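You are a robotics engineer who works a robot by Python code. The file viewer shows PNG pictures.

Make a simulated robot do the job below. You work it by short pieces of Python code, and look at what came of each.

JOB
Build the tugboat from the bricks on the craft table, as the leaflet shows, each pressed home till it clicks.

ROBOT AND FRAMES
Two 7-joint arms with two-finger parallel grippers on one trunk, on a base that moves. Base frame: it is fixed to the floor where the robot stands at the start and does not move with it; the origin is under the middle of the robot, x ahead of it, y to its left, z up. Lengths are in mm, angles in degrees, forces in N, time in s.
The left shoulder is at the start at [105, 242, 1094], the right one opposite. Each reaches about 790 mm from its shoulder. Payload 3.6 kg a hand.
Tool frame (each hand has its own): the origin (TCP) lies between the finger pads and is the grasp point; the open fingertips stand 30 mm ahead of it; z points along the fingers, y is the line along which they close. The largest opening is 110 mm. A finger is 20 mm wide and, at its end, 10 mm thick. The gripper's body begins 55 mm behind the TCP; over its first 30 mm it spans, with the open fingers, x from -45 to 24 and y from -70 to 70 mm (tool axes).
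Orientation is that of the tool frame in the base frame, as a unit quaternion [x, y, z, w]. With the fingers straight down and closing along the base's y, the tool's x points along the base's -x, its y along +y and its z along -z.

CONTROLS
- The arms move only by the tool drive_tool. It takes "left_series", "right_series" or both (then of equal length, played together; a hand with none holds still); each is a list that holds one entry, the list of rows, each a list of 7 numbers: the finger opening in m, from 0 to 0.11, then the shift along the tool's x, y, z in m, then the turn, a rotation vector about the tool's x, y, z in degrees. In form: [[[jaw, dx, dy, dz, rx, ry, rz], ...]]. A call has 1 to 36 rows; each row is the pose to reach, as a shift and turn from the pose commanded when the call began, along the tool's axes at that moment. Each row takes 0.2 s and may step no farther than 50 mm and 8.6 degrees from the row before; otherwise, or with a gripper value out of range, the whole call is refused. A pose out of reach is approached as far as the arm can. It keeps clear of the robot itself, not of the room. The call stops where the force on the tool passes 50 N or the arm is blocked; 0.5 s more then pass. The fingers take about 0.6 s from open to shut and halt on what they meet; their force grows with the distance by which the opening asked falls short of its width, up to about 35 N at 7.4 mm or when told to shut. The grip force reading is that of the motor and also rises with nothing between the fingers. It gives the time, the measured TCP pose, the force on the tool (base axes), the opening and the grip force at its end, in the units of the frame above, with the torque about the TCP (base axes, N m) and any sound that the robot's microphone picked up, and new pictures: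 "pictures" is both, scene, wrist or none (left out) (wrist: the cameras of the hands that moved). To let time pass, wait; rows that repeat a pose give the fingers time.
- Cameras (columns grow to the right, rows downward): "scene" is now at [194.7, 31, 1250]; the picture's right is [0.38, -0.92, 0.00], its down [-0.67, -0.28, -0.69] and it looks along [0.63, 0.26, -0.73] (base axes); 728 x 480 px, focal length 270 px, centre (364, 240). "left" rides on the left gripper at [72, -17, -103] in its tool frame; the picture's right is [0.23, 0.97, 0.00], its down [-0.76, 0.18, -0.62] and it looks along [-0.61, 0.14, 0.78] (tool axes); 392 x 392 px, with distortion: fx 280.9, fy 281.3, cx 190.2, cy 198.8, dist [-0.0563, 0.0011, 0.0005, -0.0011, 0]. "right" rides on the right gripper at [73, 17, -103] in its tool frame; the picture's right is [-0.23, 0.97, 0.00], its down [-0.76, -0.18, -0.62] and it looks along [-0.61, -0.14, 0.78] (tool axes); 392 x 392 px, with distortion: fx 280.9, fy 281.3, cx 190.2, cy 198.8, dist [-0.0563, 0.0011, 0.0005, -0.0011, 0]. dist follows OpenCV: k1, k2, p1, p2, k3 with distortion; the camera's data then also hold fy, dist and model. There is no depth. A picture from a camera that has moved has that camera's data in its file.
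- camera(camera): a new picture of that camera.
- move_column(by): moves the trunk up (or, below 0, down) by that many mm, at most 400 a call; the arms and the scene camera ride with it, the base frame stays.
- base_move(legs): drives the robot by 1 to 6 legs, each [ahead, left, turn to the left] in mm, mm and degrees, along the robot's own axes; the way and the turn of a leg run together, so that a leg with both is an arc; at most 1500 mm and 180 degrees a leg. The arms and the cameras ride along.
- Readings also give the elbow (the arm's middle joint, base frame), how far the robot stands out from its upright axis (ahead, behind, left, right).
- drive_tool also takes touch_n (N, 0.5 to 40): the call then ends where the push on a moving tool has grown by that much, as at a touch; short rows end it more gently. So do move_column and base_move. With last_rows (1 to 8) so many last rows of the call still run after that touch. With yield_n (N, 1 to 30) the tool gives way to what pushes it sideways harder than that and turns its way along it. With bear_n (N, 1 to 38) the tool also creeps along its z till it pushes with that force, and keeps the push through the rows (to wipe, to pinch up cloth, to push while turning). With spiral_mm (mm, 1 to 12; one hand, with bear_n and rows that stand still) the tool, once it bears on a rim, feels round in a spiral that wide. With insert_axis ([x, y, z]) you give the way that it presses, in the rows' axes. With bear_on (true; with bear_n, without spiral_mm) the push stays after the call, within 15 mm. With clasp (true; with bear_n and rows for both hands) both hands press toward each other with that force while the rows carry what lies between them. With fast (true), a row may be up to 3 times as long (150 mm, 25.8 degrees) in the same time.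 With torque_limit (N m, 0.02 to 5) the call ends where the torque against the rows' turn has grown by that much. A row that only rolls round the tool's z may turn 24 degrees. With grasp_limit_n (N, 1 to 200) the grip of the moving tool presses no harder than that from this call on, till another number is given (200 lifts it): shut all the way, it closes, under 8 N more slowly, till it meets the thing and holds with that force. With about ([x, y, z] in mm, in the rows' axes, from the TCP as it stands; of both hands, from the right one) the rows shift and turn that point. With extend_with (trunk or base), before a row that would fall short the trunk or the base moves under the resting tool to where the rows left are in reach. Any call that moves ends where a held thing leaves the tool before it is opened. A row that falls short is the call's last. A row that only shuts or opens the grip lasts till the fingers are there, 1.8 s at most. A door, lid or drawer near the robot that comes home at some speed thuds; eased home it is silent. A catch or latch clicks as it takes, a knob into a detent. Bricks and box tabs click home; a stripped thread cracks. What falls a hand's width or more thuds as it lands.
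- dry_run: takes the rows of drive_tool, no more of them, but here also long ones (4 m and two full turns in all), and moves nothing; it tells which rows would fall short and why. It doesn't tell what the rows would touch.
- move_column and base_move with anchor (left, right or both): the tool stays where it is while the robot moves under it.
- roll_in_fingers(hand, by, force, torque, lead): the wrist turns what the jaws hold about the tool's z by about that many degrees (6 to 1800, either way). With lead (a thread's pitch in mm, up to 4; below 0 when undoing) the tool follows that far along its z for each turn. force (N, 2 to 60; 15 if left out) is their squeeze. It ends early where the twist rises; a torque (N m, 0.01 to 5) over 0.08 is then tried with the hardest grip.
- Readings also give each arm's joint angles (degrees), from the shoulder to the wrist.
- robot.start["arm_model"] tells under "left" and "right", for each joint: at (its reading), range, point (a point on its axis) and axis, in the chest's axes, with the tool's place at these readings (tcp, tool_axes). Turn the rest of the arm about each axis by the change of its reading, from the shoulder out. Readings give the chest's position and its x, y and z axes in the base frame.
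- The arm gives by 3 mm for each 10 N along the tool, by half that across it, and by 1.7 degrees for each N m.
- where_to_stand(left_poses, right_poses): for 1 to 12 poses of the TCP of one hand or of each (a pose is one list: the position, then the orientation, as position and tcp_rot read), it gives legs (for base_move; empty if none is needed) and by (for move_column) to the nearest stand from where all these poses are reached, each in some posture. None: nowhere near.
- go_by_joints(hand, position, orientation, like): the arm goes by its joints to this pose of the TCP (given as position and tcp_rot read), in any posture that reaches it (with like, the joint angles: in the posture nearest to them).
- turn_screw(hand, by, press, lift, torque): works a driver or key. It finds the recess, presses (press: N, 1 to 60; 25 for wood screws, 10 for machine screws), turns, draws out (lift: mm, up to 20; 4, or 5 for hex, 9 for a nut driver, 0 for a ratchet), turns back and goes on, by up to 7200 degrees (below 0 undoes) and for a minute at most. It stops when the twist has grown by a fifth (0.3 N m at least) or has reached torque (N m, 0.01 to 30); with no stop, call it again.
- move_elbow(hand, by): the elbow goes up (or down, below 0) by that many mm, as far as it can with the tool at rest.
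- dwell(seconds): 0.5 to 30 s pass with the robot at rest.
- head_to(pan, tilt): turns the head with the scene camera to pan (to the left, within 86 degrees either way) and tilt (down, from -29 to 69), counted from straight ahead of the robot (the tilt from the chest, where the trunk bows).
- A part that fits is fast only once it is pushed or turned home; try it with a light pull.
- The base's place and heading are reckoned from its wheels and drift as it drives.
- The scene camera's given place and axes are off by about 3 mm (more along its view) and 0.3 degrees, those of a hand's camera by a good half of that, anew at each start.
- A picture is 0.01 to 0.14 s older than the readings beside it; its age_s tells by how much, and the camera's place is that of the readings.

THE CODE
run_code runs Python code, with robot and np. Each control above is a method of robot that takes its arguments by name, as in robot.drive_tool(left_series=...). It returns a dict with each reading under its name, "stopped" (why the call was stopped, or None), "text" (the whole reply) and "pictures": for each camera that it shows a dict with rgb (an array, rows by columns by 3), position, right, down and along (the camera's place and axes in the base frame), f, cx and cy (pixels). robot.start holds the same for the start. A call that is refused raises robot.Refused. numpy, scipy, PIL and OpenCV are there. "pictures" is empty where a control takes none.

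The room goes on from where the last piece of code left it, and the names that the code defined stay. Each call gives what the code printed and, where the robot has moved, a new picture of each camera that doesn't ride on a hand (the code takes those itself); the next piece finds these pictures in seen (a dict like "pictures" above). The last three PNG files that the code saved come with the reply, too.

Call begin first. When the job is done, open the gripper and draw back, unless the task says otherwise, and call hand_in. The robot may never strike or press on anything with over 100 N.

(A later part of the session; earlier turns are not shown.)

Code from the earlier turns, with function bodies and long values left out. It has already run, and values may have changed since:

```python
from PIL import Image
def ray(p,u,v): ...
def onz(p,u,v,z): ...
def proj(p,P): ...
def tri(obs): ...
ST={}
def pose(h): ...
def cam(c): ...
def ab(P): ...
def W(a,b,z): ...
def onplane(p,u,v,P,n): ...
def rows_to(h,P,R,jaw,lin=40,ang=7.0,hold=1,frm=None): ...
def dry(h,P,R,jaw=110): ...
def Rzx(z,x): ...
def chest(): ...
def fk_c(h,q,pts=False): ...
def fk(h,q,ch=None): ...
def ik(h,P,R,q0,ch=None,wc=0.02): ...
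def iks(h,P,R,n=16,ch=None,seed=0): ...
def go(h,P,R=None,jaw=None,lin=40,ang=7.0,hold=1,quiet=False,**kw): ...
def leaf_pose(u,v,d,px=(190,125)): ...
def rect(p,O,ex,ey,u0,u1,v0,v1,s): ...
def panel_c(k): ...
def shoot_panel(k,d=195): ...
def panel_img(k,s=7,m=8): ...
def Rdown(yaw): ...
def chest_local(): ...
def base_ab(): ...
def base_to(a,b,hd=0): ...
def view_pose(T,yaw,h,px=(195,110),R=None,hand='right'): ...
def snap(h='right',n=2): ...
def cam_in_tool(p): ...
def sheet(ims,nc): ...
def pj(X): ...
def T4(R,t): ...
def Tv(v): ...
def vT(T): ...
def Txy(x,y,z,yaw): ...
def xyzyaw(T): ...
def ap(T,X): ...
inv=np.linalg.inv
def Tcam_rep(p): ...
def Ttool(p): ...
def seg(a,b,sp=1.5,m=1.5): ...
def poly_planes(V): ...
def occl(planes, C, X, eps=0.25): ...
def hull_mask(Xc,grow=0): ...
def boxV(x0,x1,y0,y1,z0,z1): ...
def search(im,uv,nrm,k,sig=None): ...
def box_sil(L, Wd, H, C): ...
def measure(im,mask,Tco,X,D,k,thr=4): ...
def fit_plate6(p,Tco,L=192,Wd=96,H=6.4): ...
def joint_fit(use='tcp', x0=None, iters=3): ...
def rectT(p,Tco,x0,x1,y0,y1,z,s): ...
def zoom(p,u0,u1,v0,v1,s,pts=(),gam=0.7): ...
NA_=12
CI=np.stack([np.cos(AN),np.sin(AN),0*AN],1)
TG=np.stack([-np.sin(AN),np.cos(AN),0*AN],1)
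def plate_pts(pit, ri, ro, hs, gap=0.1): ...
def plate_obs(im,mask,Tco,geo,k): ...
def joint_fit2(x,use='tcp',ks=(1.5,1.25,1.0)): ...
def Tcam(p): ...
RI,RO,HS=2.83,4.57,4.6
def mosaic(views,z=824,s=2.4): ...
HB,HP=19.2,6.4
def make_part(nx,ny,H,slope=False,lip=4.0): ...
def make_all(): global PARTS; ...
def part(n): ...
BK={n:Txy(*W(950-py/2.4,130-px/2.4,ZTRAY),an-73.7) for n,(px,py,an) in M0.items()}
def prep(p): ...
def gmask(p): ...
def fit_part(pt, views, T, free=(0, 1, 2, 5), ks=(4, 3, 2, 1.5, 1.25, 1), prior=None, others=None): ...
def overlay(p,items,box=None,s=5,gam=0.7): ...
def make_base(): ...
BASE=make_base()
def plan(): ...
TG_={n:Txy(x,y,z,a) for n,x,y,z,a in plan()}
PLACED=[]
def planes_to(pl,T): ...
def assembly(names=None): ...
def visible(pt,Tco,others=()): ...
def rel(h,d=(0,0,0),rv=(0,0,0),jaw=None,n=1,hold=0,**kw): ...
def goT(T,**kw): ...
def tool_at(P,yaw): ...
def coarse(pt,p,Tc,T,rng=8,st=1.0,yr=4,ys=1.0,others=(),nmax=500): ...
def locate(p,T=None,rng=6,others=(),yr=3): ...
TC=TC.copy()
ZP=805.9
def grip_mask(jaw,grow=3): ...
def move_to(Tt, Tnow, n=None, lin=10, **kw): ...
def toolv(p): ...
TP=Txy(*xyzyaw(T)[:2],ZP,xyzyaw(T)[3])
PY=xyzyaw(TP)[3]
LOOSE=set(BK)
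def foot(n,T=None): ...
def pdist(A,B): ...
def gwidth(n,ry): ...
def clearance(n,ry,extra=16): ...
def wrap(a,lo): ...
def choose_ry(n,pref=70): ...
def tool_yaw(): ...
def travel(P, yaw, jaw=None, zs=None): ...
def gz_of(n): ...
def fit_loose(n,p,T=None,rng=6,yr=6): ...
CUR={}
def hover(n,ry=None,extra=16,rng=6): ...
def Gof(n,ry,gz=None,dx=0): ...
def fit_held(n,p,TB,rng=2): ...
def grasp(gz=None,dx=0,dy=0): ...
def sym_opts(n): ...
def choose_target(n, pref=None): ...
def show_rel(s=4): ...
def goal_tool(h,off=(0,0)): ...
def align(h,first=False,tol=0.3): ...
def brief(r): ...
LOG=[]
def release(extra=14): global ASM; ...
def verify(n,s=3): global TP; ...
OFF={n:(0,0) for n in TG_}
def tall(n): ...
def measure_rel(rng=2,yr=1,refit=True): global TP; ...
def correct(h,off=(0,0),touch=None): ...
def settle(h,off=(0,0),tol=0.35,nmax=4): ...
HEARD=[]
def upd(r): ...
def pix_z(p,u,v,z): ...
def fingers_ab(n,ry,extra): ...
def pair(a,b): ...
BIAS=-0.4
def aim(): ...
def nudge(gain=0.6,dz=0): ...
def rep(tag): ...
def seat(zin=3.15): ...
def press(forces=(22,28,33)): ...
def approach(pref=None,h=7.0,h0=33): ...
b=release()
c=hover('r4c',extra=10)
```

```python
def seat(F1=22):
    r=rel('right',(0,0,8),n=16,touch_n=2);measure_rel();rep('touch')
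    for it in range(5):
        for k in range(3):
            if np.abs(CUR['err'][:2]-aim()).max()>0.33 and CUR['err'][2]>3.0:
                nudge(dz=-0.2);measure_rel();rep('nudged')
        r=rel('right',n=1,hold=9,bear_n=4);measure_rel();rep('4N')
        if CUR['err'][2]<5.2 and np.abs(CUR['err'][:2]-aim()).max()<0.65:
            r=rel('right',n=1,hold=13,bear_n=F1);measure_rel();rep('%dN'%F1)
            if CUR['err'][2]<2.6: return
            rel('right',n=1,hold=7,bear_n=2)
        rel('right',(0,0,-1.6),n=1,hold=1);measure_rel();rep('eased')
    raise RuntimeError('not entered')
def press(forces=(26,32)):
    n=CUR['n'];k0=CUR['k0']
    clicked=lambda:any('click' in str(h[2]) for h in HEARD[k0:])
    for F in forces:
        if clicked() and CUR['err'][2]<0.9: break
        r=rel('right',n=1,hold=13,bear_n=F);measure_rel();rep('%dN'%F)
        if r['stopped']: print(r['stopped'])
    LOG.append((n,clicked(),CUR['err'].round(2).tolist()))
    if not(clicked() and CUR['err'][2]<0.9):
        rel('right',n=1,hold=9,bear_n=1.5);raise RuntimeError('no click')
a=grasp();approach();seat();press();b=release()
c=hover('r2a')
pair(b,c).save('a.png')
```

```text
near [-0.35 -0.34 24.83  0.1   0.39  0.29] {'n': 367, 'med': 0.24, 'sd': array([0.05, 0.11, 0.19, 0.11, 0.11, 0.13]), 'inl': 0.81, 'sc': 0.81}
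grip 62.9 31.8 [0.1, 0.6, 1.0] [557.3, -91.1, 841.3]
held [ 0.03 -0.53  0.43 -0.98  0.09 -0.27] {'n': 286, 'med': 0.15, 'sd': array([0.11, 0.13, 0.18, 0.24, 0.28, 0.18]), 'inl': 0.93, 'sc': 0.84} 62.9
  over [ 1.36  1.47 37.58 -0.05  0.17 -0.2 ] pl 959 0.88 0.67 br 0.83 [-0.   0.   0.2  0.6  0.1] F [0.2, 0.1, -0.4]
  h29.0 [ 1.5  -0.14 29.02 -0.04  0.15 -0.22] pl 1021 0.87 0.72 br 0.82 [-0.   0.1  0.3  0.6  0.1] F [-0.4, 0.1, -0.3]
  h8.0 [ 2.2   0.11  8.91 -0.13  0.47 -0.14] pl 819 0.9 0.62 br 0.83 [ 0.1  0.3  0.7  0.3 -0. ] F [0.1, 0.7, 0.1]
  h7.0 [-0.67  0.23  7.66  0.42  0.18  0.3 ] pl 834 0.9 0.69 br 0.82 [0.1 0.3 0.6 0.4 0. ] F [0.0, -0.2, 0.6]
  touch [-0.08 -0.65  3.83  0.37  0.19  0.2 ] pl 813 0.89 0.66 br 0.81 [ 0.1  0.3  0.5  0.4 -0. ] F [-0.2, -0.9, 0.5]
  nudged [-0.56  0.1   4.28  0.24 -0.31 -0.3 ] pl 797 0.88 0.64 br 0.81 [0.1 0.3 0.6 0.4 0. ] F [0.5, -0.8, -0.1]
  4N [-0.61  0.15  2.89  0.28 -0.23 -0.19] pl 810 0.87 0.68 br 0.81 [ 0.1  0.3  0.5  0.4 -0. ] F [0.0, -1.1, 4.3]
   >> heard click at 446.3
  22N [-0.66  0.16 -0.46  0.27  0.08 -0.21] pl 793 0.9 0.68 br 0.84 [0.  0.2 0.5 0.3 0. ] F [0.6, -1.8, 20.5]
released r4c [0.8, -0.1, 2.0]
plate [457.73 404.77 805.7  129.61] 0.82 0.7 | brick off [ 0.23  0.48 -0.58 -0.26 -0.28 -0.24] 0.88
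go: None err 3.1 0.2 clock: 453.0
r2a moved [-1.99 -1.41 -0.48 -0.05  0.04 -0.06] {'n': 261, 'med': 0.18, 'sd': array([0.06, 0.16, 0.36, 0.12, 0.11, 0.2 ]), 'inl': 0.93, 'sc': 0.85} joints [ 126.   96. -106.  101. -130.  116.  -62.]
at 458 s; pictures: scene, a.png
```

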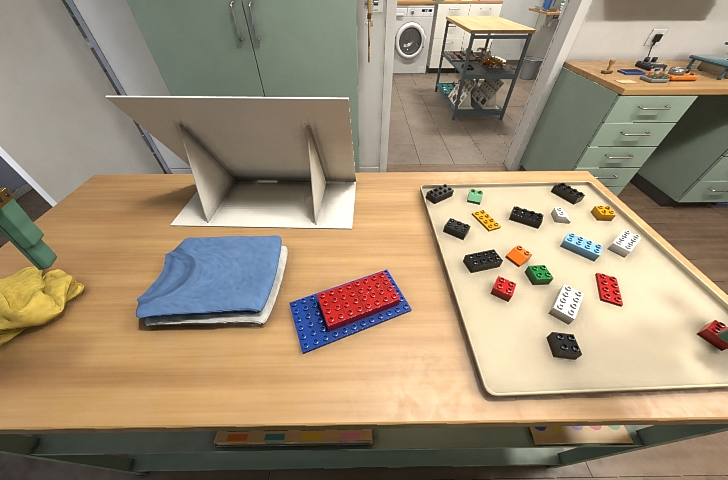

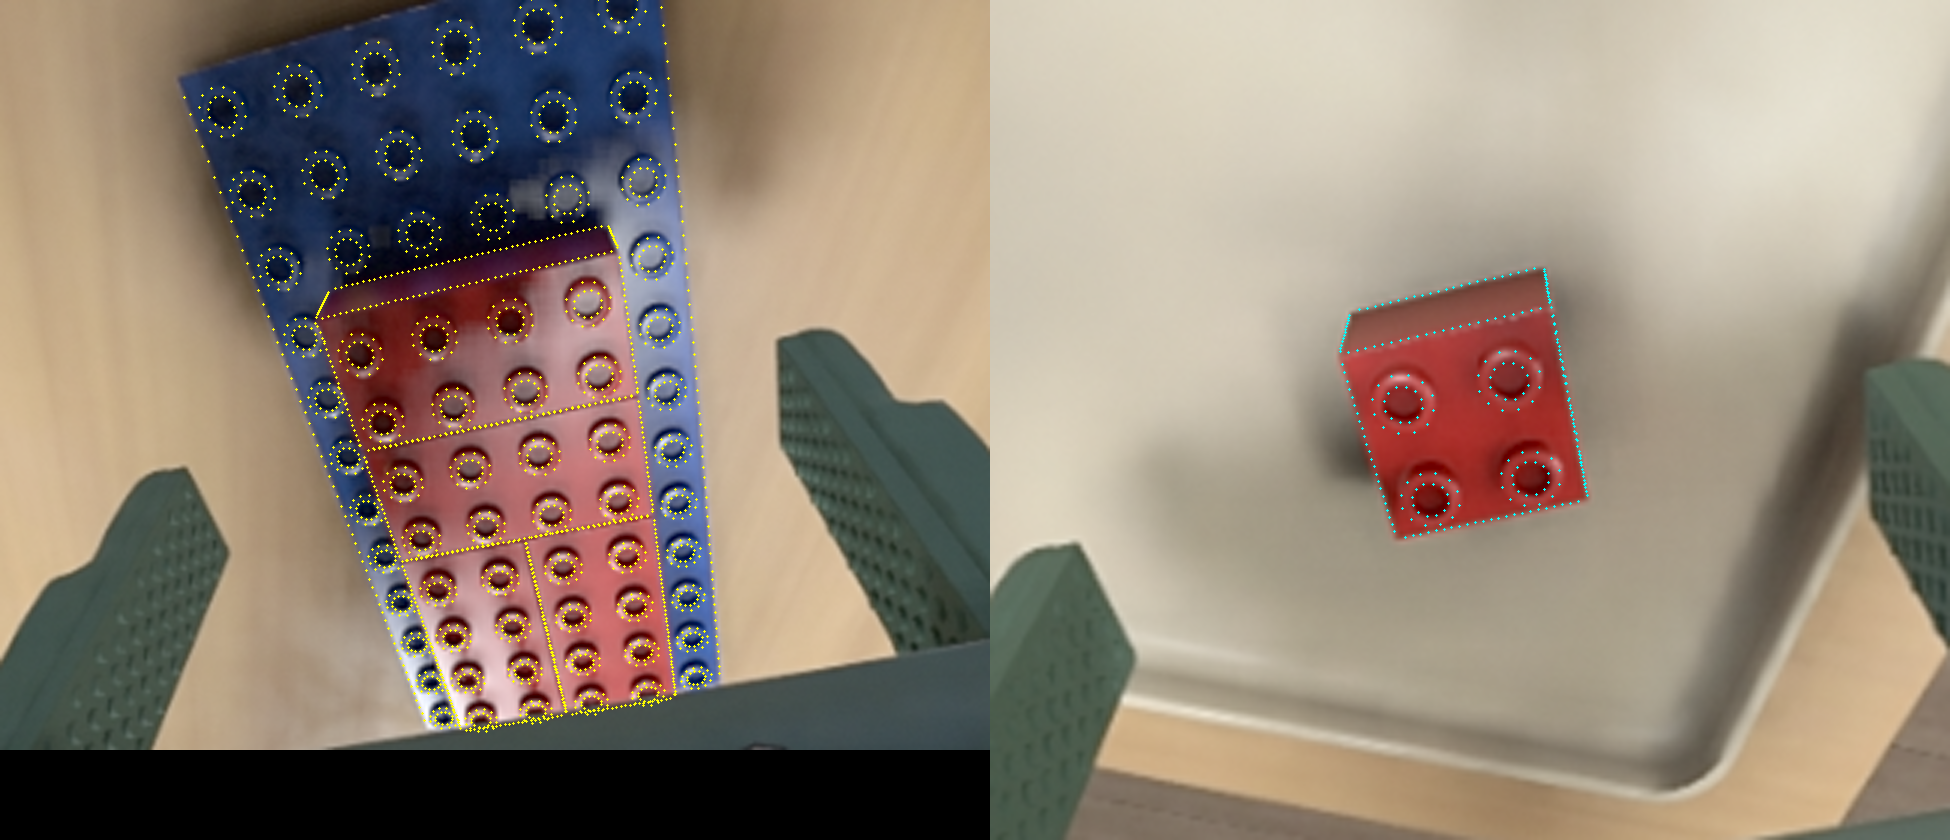

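```python
BIAS=-0.5
a=grasp();approach();seat();press();b=release()
pair(a,b).save('a.png')
```

```text
near [-1.48 -0.26 22.72 -0.07  0.11  0.23] {'n': 258, 'med': 0.18, 'sd': array([0.06, 0.16, 0.3 , 0.12, 0.11, 0.19]), 'inl': 0.83, 'sc': 0.83}
grip 30.6 30.8 [0.4, 0.9, 0.4] [566.6, -168.6, 842.3]
held [-0.08  0.38 -0.25 -0.79  0.11  0.05] {'n': 162, 'med': 0.14, 'sd': array([0.17, 0.2 , 0.3 , 0.33, 0.43, 0.34]), 'inl': 0.89, 'sc': 0.77} 30.6
go: None err 4.5 0.1 clock: 471.8
go: None err 4.0 0.1 clock: 472.9
  over [-2.07  1.11 36.9   0.24  0.51 -0.21] pl 651 0.86 0.71 br 0.78 [0.  0.  0.2 0.3 0. ] F [-0.9, 0.4, 0.1]
  h29.0 [ 2.26 -0.69 27.91  0.09 -0.07  0.29] pl 527 0.89 0.69 br 0.8 [0.  0.1 0.2 0.4 0. ] F [-0.5, 0.0, -0.6]
  h8.0 [ 2.73 -0.96  9.35 -0.1  -0.15  0.15] pl 411 0.86 0.6 br 0.84 [ 0.1  0.3  0.4  0.5 -0.1] F [-0.3, -0.3, 0.5]
  h7.0 [-0.25  0.16  8.2   0.03 -0.16 -0.33] pl 433 0.86 0.66 br 0.84 [ 0.1  0.3  0.5  0.5 -0.1] F [-0.4, 0.3, 0.4]
  touch [-0.15 -0.52  3.29 -0.05 -0.18 -0.32] pl 394 0.86 0.62 br 0.85 [ 0.1  0.3  0.4  0.5 -0.1] F [0.4, 0.1, 0.1]
  nudged [-0.76  0.27  2.7   0.07 -0.17 -0.35] pl 397 0.88 0.64 br 0.87 [ 0.1  0.2  0.3  0.5 -0.1] F [-0.2, 0.0, -0.1]
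  4N [-1.    0.16  1.81 -0.03 -0.17 -0.3 ] pl 413 0.85 0.6 br 0.87 [ 0.1  0.3  0.4  0.5 -0.1] F [-0.9, -1.1, 3.3]
   >> heard click at 488.4
  22N [-1.11  0.2  -1.55  0.11  0.23 -0.14] pl 409 0.84 0.66 br 0.87 [ 0.1  0.2  0.3  0.4 -0.1] F [0.5, -1.6, 23.6]
released r2a [0.9, 0.1, 0.7]
plate [457.31 405.67 805.73 129.8 ] 0.82 0.66 | brick off [-0.2   0.13 -0.12  0.23  0.3   0.01] 0.86
at 495 s; pictures: scene, a.png
```

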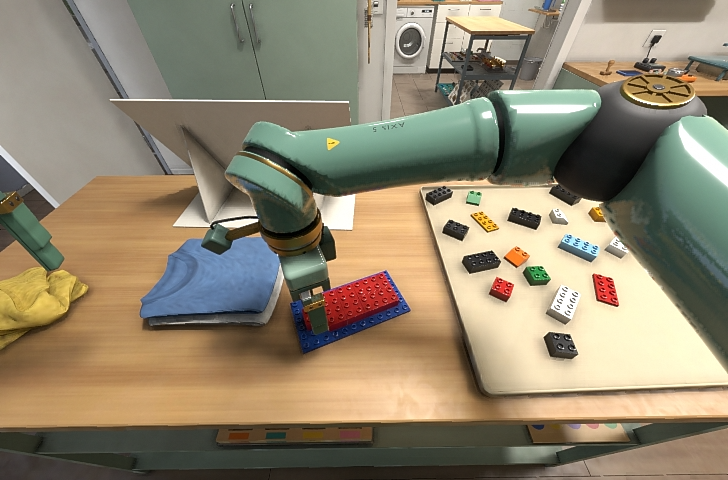

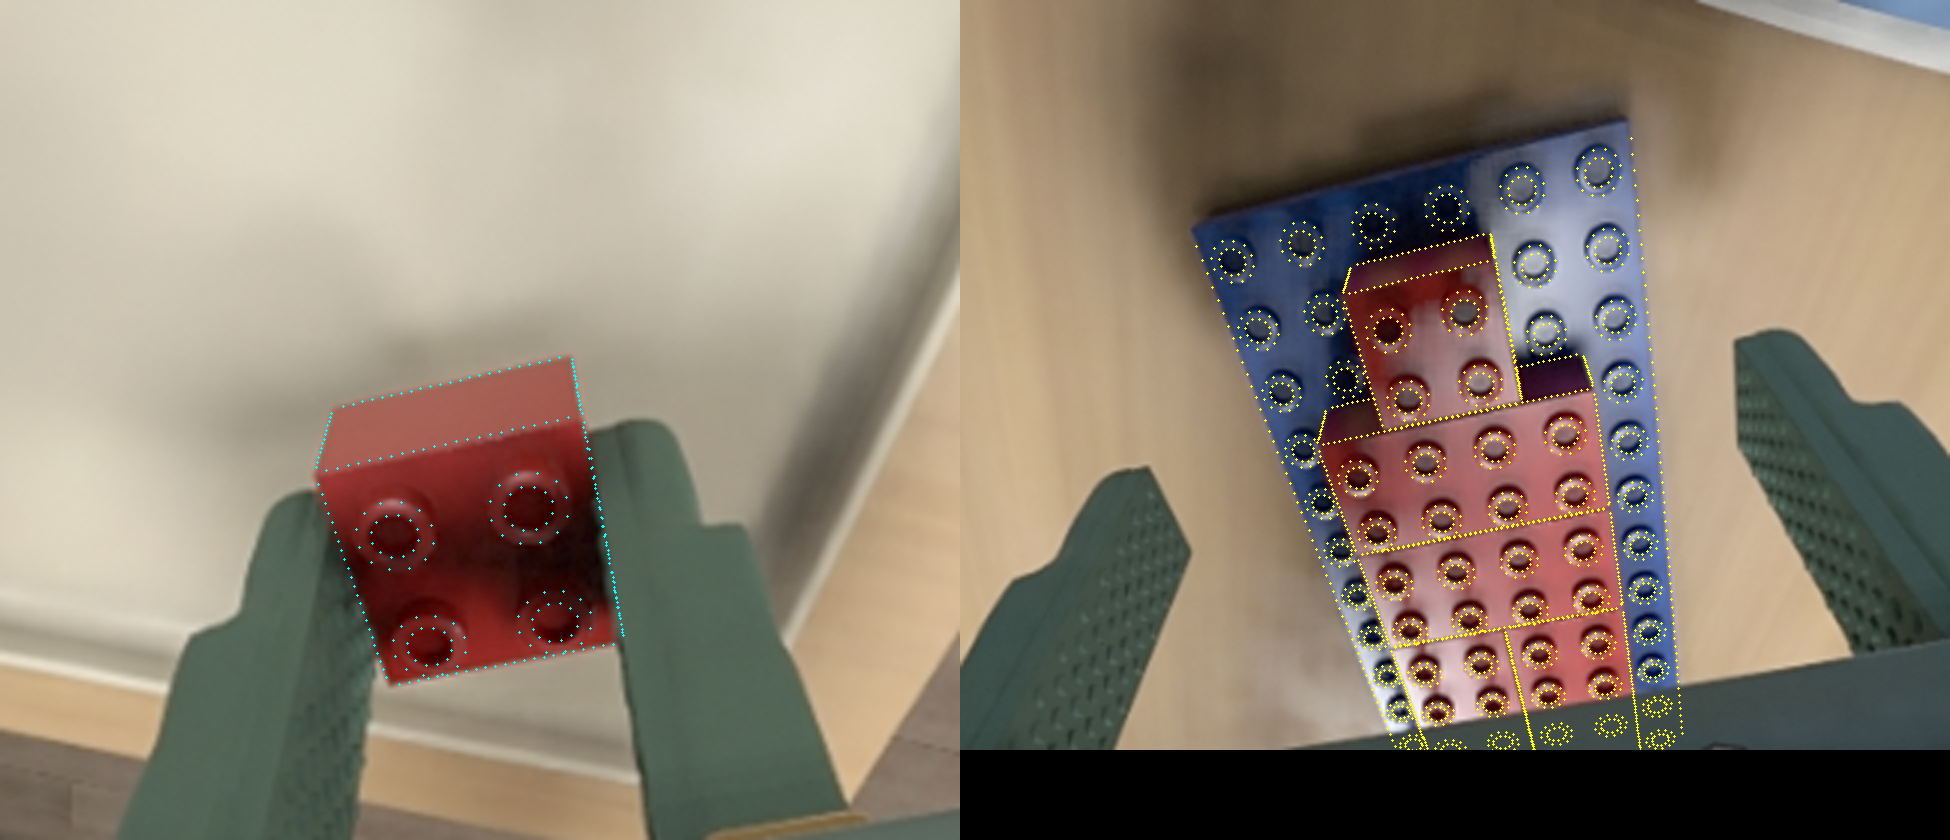

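```python
def make_part(nx,ny,H,slope=False,lip=4.0,gap=0.2):
    L,Wd=16*nx-gap,16*ny-gap;x0,x1,y0,y1=-L/2,L/2,-Wd/2,Wd/2
    if slope:
        prof=[(x0,0),(x1,0),(x1,lip),(0,H),(x0,H)];st=[(-8,-8),(-8,8)]
    else:
        prof=[(x0,0),(x1,0),(x1,H),(x0,H)];st=[((i-(nx-1)/2)*16,(j-(ny-1)/2)*16) for i in range(nx) for j in range(ny)]
    V=np.array([[x,y,z] for x,z in prof for y in(y0,y1)]);X=[];D=[];K=[]
    def add(a,b):
        p,d=seg(a,b,1.3,1.5)
        if np.linalg.norm(np.subtract(a,b))<5: return
        X.append(p);D.append(d);K.append(np.full(len(p),3 if (a[2]==0 and b[2]==0) else 2))
    for i,(x,z) in enumerate(prof):
        xn,zn=prof[(i+1)%len(prof)]
        add([x,y0,z],[x,y1,z])
        for y in(y0,y1): add([x,y,z],[xn,y,zn])
    for sx,sy in st:
        for kk,rr in((0,RI),(1,RO)): X.append(np.array([sx,sy,H+HS])+CI*rr);D.append(TG);K.append(np.full(NA_,kk))
    return dict(X=np.vstack(X),D=np.vstack(D),K=np.concatenate(K),V=V,pl=poly_planes(V),H=H,L=L,W=Wd,st=st,nx=nx,ny=ny,slope=slope)
p=CUR['p'];ph=CUR['ph']
for gap in(0.2,0.4,0.6,0.8):
    pt=make_part(2,2,HB,gap=gap);o=[]
    for q in(ph,p):
        TB,ib=fit_part(pt,[(q,TC)],CUR['TB'],free=range(6),prior=[5,5,5,.5,.5,.5],ks=(2,1.5,1.25,1.25,1,1,1))
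        Tb=inv(CUR['Tpl'])@toolv(p)@TB;o+=[Tb[:3,3]-CUR['Tt'][:3,3],ib['med'],ib['inl']]
    print(gap,*o)
Ttrue=inv(toolv(p))@CUR['Tpl']@CUR['Tt']
a=overlay(ph,[(part('r2a'),inv(TC)@Ttrue,(0,255,255))],box=(130,250,90,210),s=8)
b=overlay(p,[(part('r2a'),inv(TC)@Ttrue,(0,255,255))],box=(130,250,90,210),s=8)
pair(a,b).save('a.png')
```

```text
0.2 [-1.31  0.29 -1.89] 0.14 0.93 [-0.67  0.14 -0.84] 0.21 0.82
0.4 [-0.94  0.21 -1.23] 0.13 0.94 [-0.41  0.08 -0.38] 0.21 0.86
0.6 [-0.57  0.12 -0.58] 0.12 0.97 [-0.23 -0.01 -0.07] 0.23 0.86
0.8 [-0.21  0.05  0.05] 0.11 0.93 [-0.1  -0.12  0.2 ] 0.21 0.88
at 495 s; pictures: a.png
```

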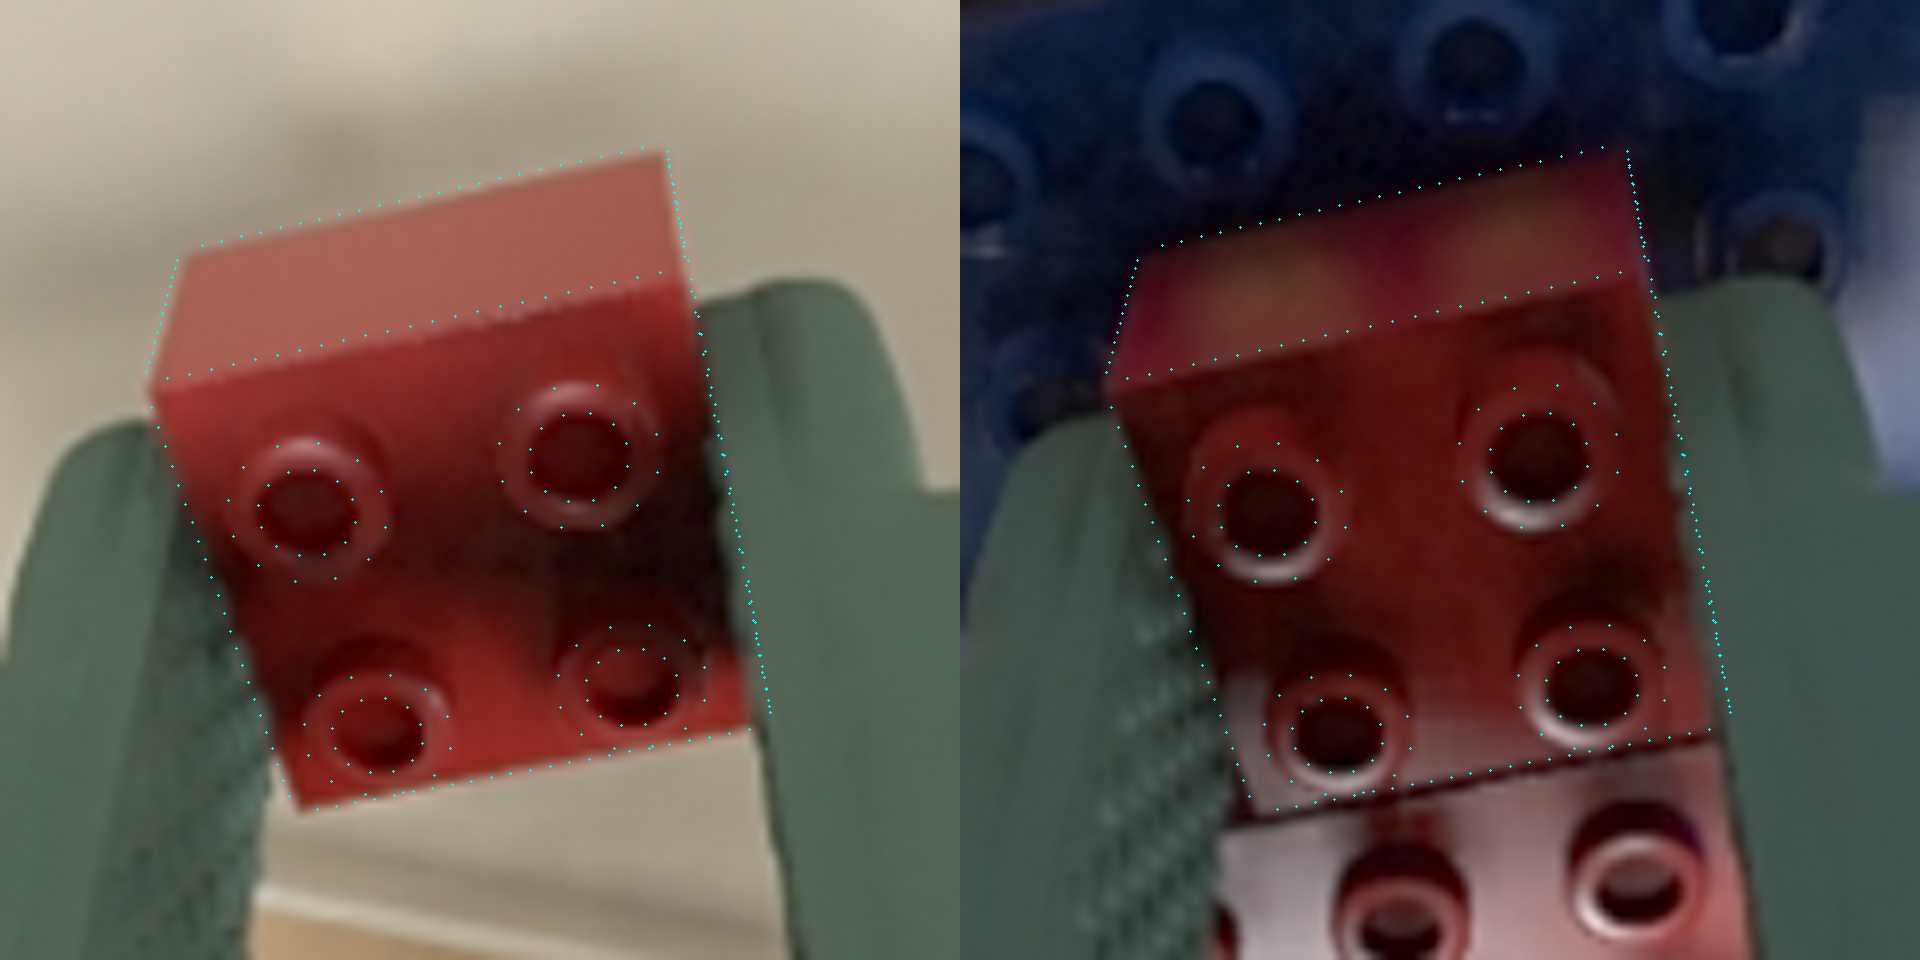

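```python
LIP=4.0
def make_all(g=0.65):
    global PARTS
    PARTS={'4':make_part(4,2,HB,gap=g),'3':make_part(3,2,HB,gap=g),'2':make_part(2,2,HB,gap=g),'p':make_part(4,2,HP,gap=g),'s':make_part(2,2,HB,True,lip=LIP,gap=g)}
make_all();ASM=assembly();BIAS=-0.2;ZTRAY=804.2
for n in BK: BK[n][2,3]=ZTRAY
def gwidth(n,ry): return (16*part(n)['ny'] if ry%180==0 else 16*part(n)['nx'])-0.3
def relocate(rng=12,yr=4,shift_bricks=True):
    global TP
    top=max([TG_[m][2,3]+part(m)['H'] for m in PLACED])
    P,R=view_pose(TP[:3,3]+[0,0,top/2],PY,max(230,top/2+190),px=(195,120))
    travel(P,PY,jaw=110);p=snap();T,info=locate(p,rng=rng,yr=yr);x=xyzyaw(T);Tn=Txy(x[0],x[1],ZP,x[3])
    print('plate',x,'shift',vT(inv(TP)@Tn)[[0,1,5]],info)
    if info['inl']<0.65 or info['sc']<0.4: raise RuntimeError('plate not found')
    if shift_bricks:
        for n in LOOSE: BK[n]=Tn@inv(TP)@BK[n]
    TP=Tn
    u=pj(ap(inv(Tcam(p))@T,ASM['X'][visible(ASM,inv(Tcam(p))@T)]))
    return zoom(p,30,360,0,250,3,[(u,(255,255,0))])
travel(W(560,130,960),100,jaw=110)
ps=cam('scene')
print('table edge',[ab(onz(ps,u,v,800)).round() for u,v in[(10,428),(360,423),(700,418)]])
print(base_to(60,30,0));print(base_to(60,30,35));print(base_to(105,25,35))
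r=upd(robot.move_column(by=-30));print(chest_local(),ST['stands out'],ab(pose('right')[0]),ab(pose('left')[0]))
r=upd(robot.head_to(pan=-25,tilt=55))
```

```text
table edge [array([376., 701., 800.]), array([384., 243., 800.]), array([ 392., -211.,  800.])]
(np.float64(62.56066887636549), np.float64(29.736555108851388), 0.09999999999999787)
(np.float64(60.09324178812208), np.float64(30.562269081242956), 34.2)
(np.float64(108.77235979886711), np.float64(23.51645687142938), 35.400000000000006)
(array([ 110.82,   -0.27, 1040.  ]), np.float64(17.938742465547797)) [545.0, 312.0, 613.0, 448.0] [557.52 207.04 929.9 ] [202.47 572.69 990.7 ]
at 505 s; pictures: scene
```

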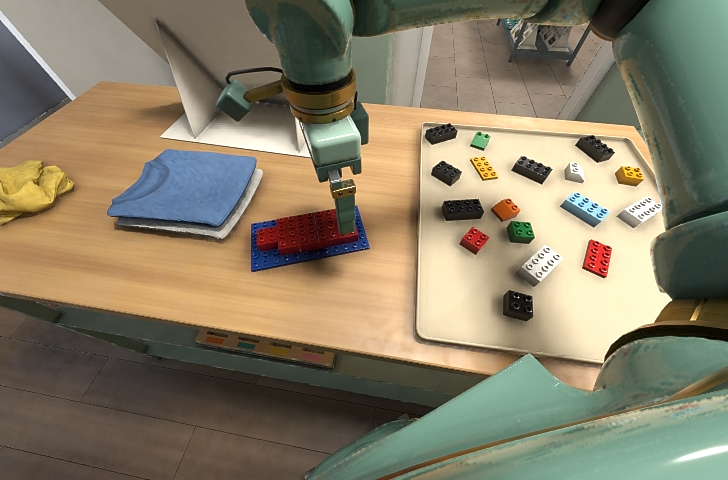

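```python
b=relocate()
c=hover('k4b',rng=9)
pair(b,c).save('a.png');print(ST['right_elbow'])
```

```text
go: None err 3.4 0.2 clock: 506.2
plate [456.81 405.41 806.08 129.78] shift [ 0.12  0.55 -0.01] {'n': 2236, 'med': 0.26, 'sd': array([0.05, 0.03, 0.1 , 0.07, 0.06, 0.02]), 'inl': 0.82, 'sc': 0.63}
k4b moved [-0.14 -5.61  0.44  0.01  0.   -0.07] {'n': 415, 'med': 0.22, 'sd': array([0.11, 0.06, 0.24, 0.11, 0.11, 0.11]), 'inl': 0.83, 'sc': 0.76} joints [ 125.   48. -113.   62. -107.  104. -110.]
[672.5, 47.9, 1091.3]
at 512 s; pictures: scene, a.png
```

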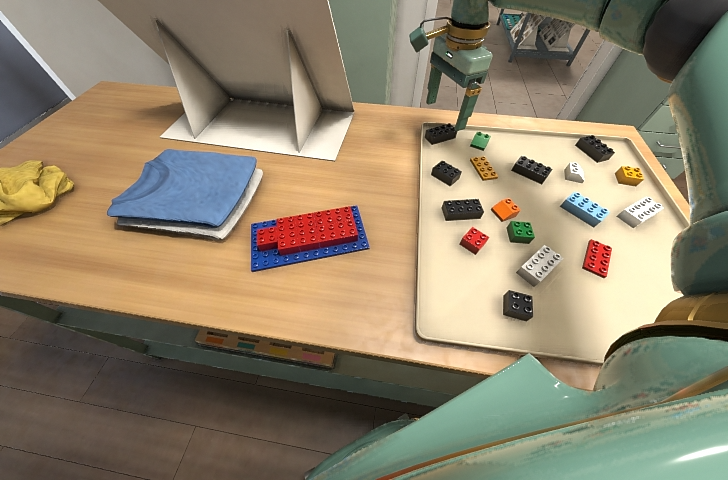

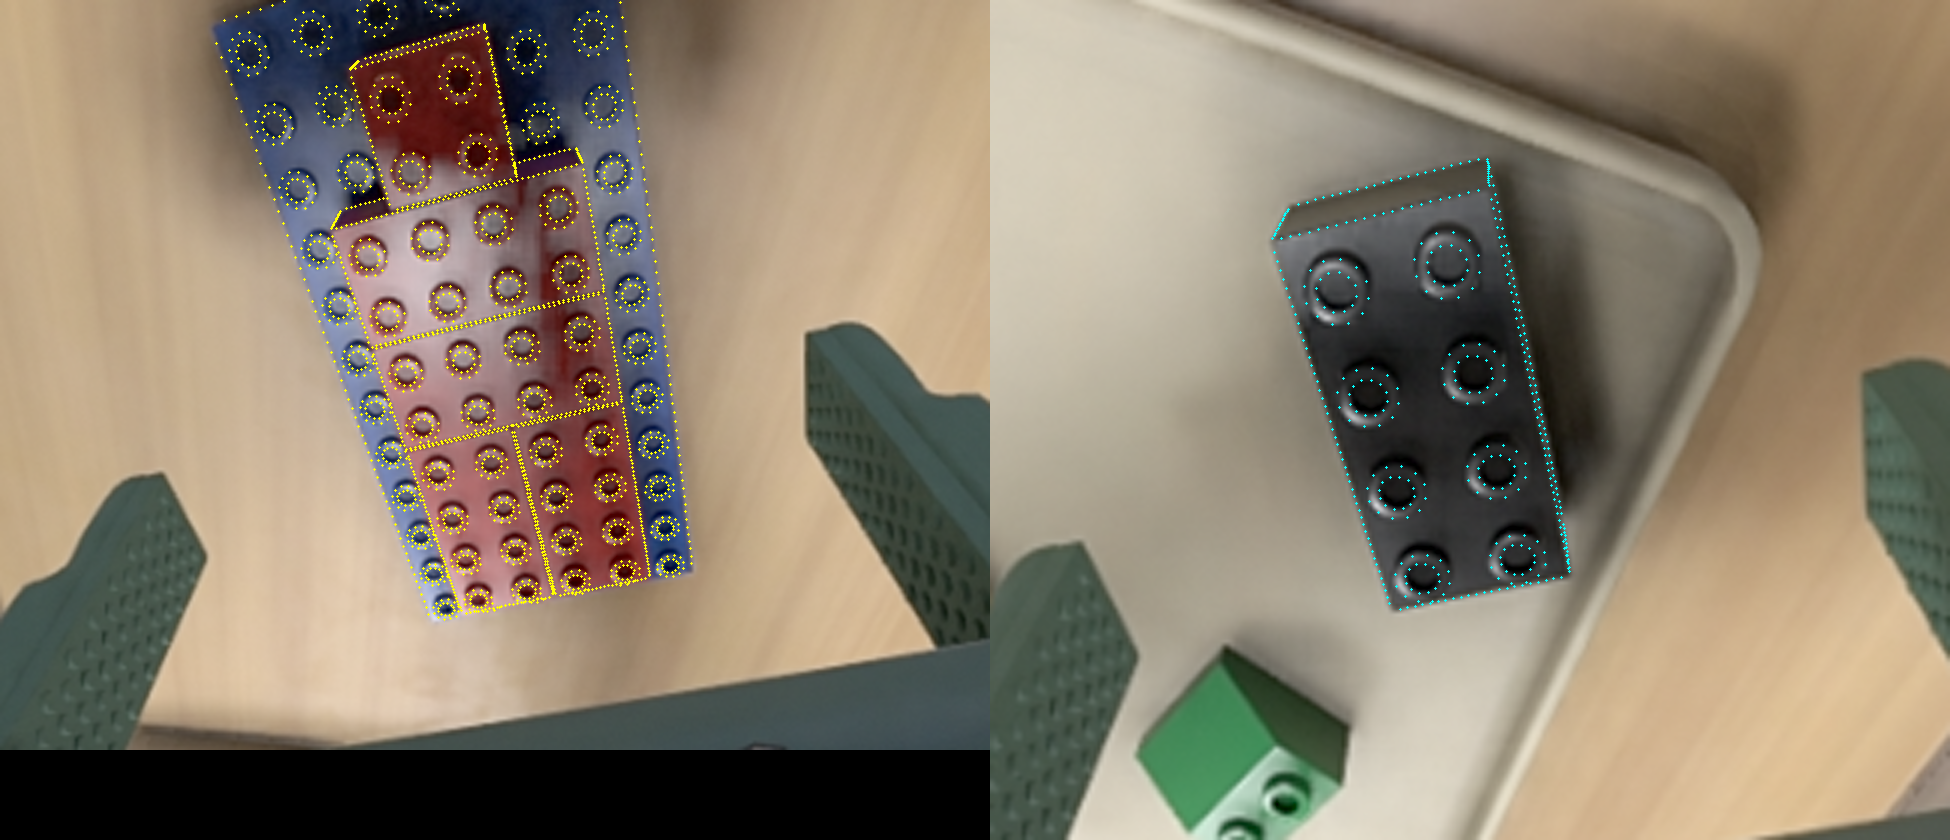

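```python
p=CUR['p']
Tb=CUR['T']@Txy(0,0,0,CUR['ry'])
for z in(808,814):
    A=[ap(inv(Tb),pix_z(p,70+u/4,20+v/4,z)[None])[0] for u,v in[(745,290),(490,830)]]
    print(A,[ (x,round(np.interp(x,[A[1][0],A[0][0]],[A[1][1],A[0][1]]),1)) for x in(-10,0,10)])
```

```text
[array([  4.3 , -49.98,   3.35]), array([-102.  ,   15.48,    3.36])] [(-10, np.float64(-41.2)), (0, np.float64(-47.3)), (10, np.float64(-50.0))]
[array([  6.45, -49.04,   9.35]), array([-96.29,  14.22,   9.36])] [(-10, np.float64(-38.9)), (0, np.float64(-45.1)), (10, np.float64(-49.0))]
at 512 s; pictures: none, as the robot has not moved
```

```python
CUR['extra']=10
a=grasp();approach();seat();press();b=release()
c=hover('k4a',extra=10)
pair(b,c).save('a.png')
```

```text
near [-1.31 -0.06 23.12  0.34  0.06  0.04] {'n': 412, 'med': 0.22, 'sd': array([0.11, 0.06, 0.21, 0.11, 0.11, 0.1 ]), 'inl': 0.82, 'sc': 0.67}
grip 30.4 30.9 [-0.5, 0.6, -0.4] [825.2, 285.0, 843.3]
held [-0.98  0.14  0.34  0.01 -0.59  0.13] {'n': 300, 'med': 0.2, 'sd': array([0.13, 0.12, 0.18, 0.3 , 0.19, 0.12]), 'inl': 0.83, 'sc': 0.74} 30.4
go: None err 3.5 0.4 clock: 524.7
  over [ 2.64  0.3  33.59  0.24  0.75  0.18] pl 902 0.77 0.63 br 0.87 [ 0.1 -0.1 -0.1 -0.1  0.1] F [-0.1, 0.0, -0.6]
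  h8.0 [-1.12 -1.08  8.2  -0.36  0.08  0.22] pl 863 0.74 0.65 br 0.79 [-0.   0.2  0.1  0.5  0.2] F [0.2, 1.1, -0.9]
  h7.0 [-0.7  -0.41  7.53 -0.25  0.17  0.22] pl 888 0.74 0.66 br 0.77 [0.  0.1 0.  0.3 0.1] F [-0.5, 0.4, 0.5]
  h7.0 [-0.73 -0.52  7.58 -0.39  0.13  0.17] pl 870 0.75 0.66 br 0.77 [-0.   0.2  0.1  0.4  0.2] F [0.0, -0.7, -0.1]
  h7.0 [-0.8   0.85  7.3   0.74 -0.   -0.32] pl 862 0.75 0.72 br 0.84 [ 0.  -0.1 -0.  -0.2  0.2] F [-0.8, 0.0, 0.7]
  h7.0 [-0.03  0.65  7.05  0.13  0.18  0.21] pl 906 0.71 0.66 br 0.81 [-0.  -0.  -0.  -0.   0.2] F [-0.3, 0.4, -0.2]
  touch [-0.15  0.29  3.13  0.38  0.27  0.  ] pl 892 0.75 0.68 br 0.88 [ 0.1 -0.1 -0.1 -0.2  0.1] F [0.1, 0.1, -0.8]
  4N [-0.14  0.32  2.98  0.19  0.33  0.  ] pl 898 0.72 0.72 br 0.87 [ 0.1 -0.1 -0.2 -0.2  0.1] F [1.7, -1.1, 3.6]
   >> heard click at 541.8
  22N [-0.11  0.32 -0.23  0.11  0.4  -0.01] pl 893 0.72 0.68 br 0.88 [ 0.1 -0.1 -0.1 -0.2  0. ] F [0.0, -1.0, 20.1]
released k4b [0.0, 0.3, 1.5]
plate [456.14 405.72 805.14 129.99] 0.8 0.61 | brick off [-0.07  0.16  0.16  0.4   0.34 -0.23] 0.84
go: None err 3.1 0.2 clock: 548.8
go: None err 3.3 0.3 clock: 552.8
k4a moved [ 0.58  0.67  0.62 -0.04  0.02  0.11] {'n': 373, 'med': 0.14, 'sd': array([0.06, 0.1 , 0.22, 0.11, 0.11, 0.13]), 'inl': 0.91, 'sc': 0.66} joints [ 121.   76.  -96.  128. -121.  115.   35.]
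at 554 s; pictures: scene, a.png
```

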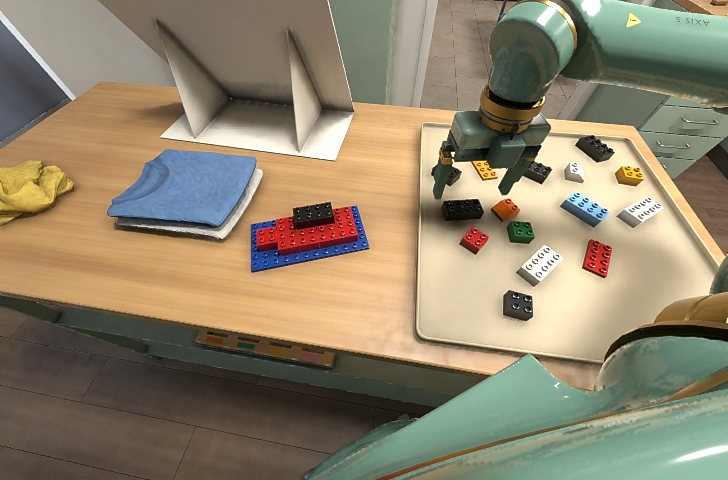

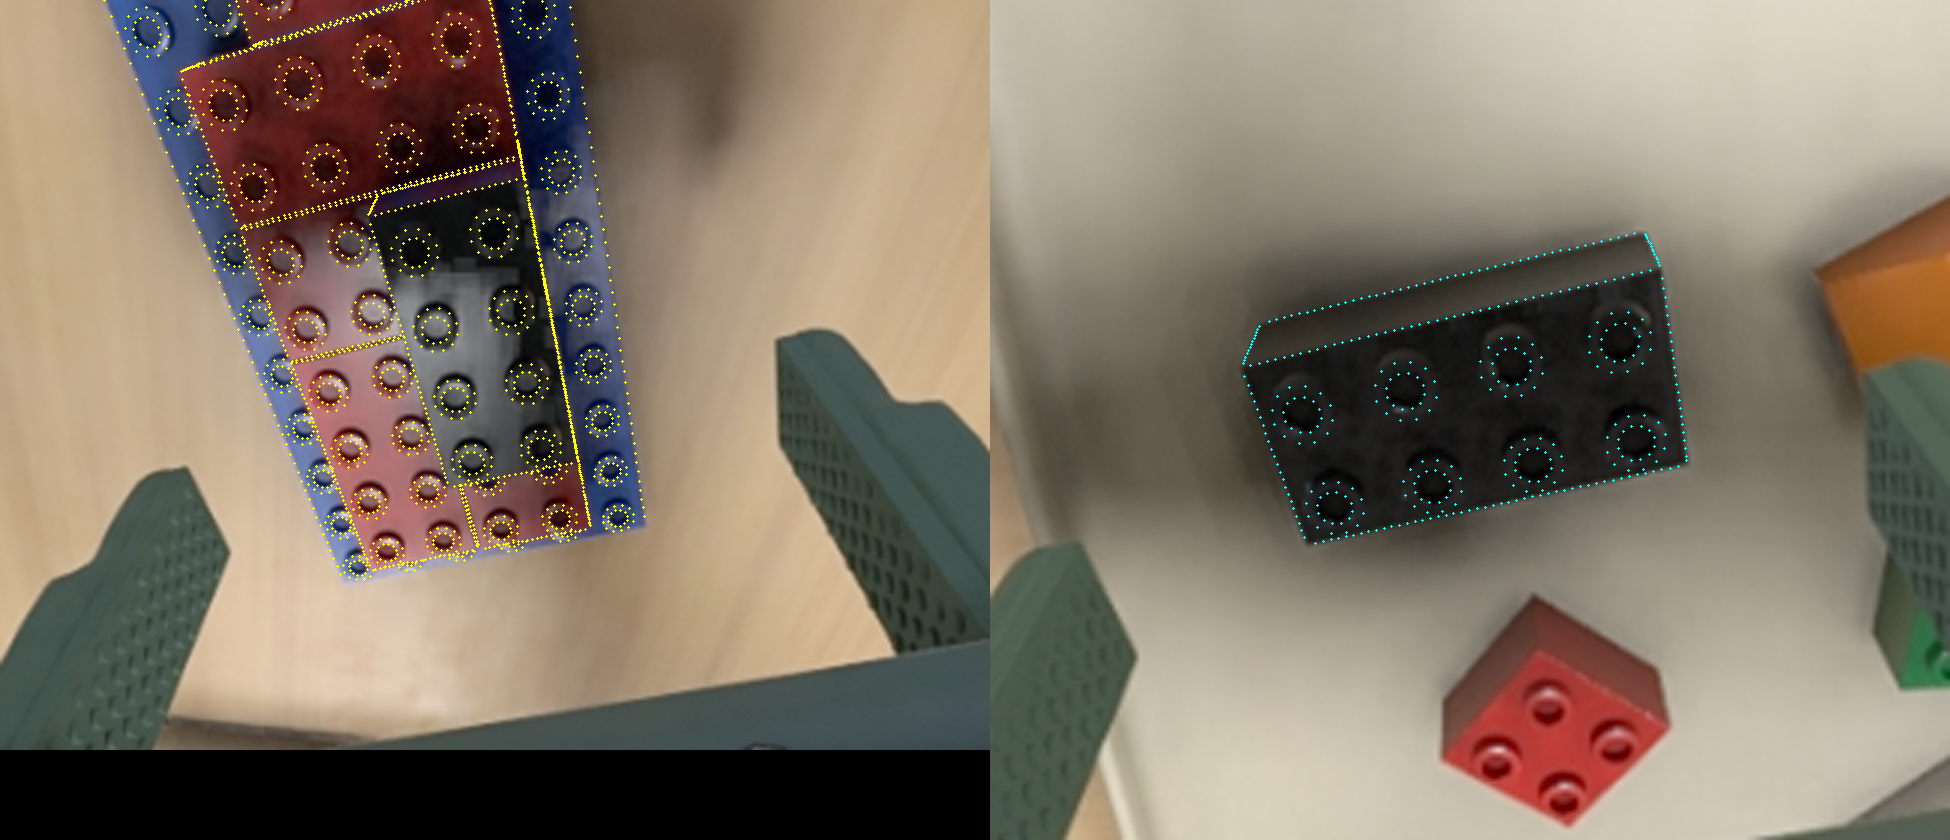

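```python
def assembly(names=None):
    names=PLACED if names is None else names
    its=[(BASE,np.eye(4))]+[(part(n),TG_[n]) for n in names]
    X=[];D=[];K=[];O=[];bodies=[planes_to(pt['pl'],T) for pt,T in its]
    for i,(pt,T) in enumerate(its):
        x=ap(T,pt['X']);keep=np.ones(len(x),bool)
        for j,b in enumerate(bodies):
            if j!=i:
                ins=(x@b[:,:3].T+b[:,3]).max(1)
                same=i>0 and j>0 and abs(T[2,3]-its[j][1][2,3])<1
                keep&=~(ins<(0.9 if same else -0.3))
        X.append(x[keep]);D.append((pt['D']@T[:3,:3].T)[keep]);K.append(pt['K'][keep]);O.append(np.full(keep.sum(),i))
    return dict(X=np.vstack(X),D=np.vstack(D),K=np.concatenate(K),O=np.concatenate(O),bodies=bodies,names=list(names))
ASM=assembly();ZSAFE=950
a=grasp();approach();seat();press();b=release()
c=hover('k4c',extra=14)
pair(b,c).save('a.png')
```

```text
near [-0.25  0.77 23.86 -0.28 -0.04  0.23] {'n': 380, 'med': 0.14, 'sd': array([0.05, 0.1 , 0.18, 0.11, 0.11, 0.12]), 'inl': 0.89, 'sc': 0.65}
grip 62.6 29.3 [0.2, 0.9, 0.4] [623.5, 185.6, 843.6]
held [ 0.13 -1.46  0.47 -0.17  0.06 -0.29] {'n': 312, 'med': 0.14, 'sd': array([0.11, 0.14, 0.19, 0.22, 0.33, 0.21]), 'inl': 0.89, 'sc': 0.72} 62.6
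go: None err 3.1 0.5 clock: 563.0
  over [ 2.14  0.73 36.11  0.72 -0.27  0.34] pl 1634 0.83 0.63 br 0.86 [ 0.1  0.1  0.1 -0.4  0. ] F [0.2, -0.8, -1.1]
  h29.0 [ 0.03  0.92 29.51  0.46  0.26  0.06] pl 1574 0.83 0.65 br 0.85 [ 0.1  0.1  0.1 -0.4 -0. ] F [0.4, -0.5, -0.4]
  h8.0 [-0.05  3.43  8.49  0.64  0.31  0.11] pl 1473 0.81 0.67 br 0.91 [ 0.1  0.1  0.2 -0.5 -0.1] F [0.5, 0.7, 0.0]
  h7.0 [-0.1   0.5   7.22  0.06 -0.08  0.1 ] pl 1397 0.83 0.69 br 0.94 [ 0.1  0.1  0.1 -0.5 -0.1] F [-0.3, 0.1, -0.2]
  touch [ 0.12  0.39  3.48  0.06 -0.11 -0.2 ] pl 1373 0.82 0.68 br 0.94 [ 0.   0.   0.1 -0.5 -0. ] F [-1.6, 0.4, -1.0]
  4N [ 0.13  0.38  3.15 -0.05 -0.11 -0.2 ] pl 1361 0.82 0.63 br 0.91 [ 0.1  0.   0.1 -0.5 -0. ] F [1.5, -0.8, 3.1]
  22N [ 0.13  0.31 -0.03 -0.05 -0.15 -0.1 ] pl 1385 0.8 0.67 br 0.93 [ 0.1  0.1  0.1 -0.5 -0.1] F [1.5, -3.7, 21.8]
   >> heard click at 584.6
  26N [ 0.15  0.35 -0.15 -0.08 -0.25 -0.18] pl 1379 0.79 0.68 br 0.92 [ 0.   0.   0.1 -0.5  0. ] F [1.2, -0.1, 26.3]
released k4a [0.7, -1.1, 0.3]
plate [457.24 405.23 805.45 130.19] 0.84 0.65 | brick off [ 0.13  0.31 -0.25  0.24 -0.23 -0.12] 0.87
k4c moved [-0.24  0.37  0.07 -0.06  0.02 -0.03] {'n': 383, 'med': 0.18, 'sd': array([0.06, 0.1 , 0.22, 0.11, 0.11, 0.12]), 'inl': 0.92, 'sc': 0.76} joints [ 121.   88.  -97.  100. -128.  119.   38.]
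at 597 s; pictures: scene, a.png
```

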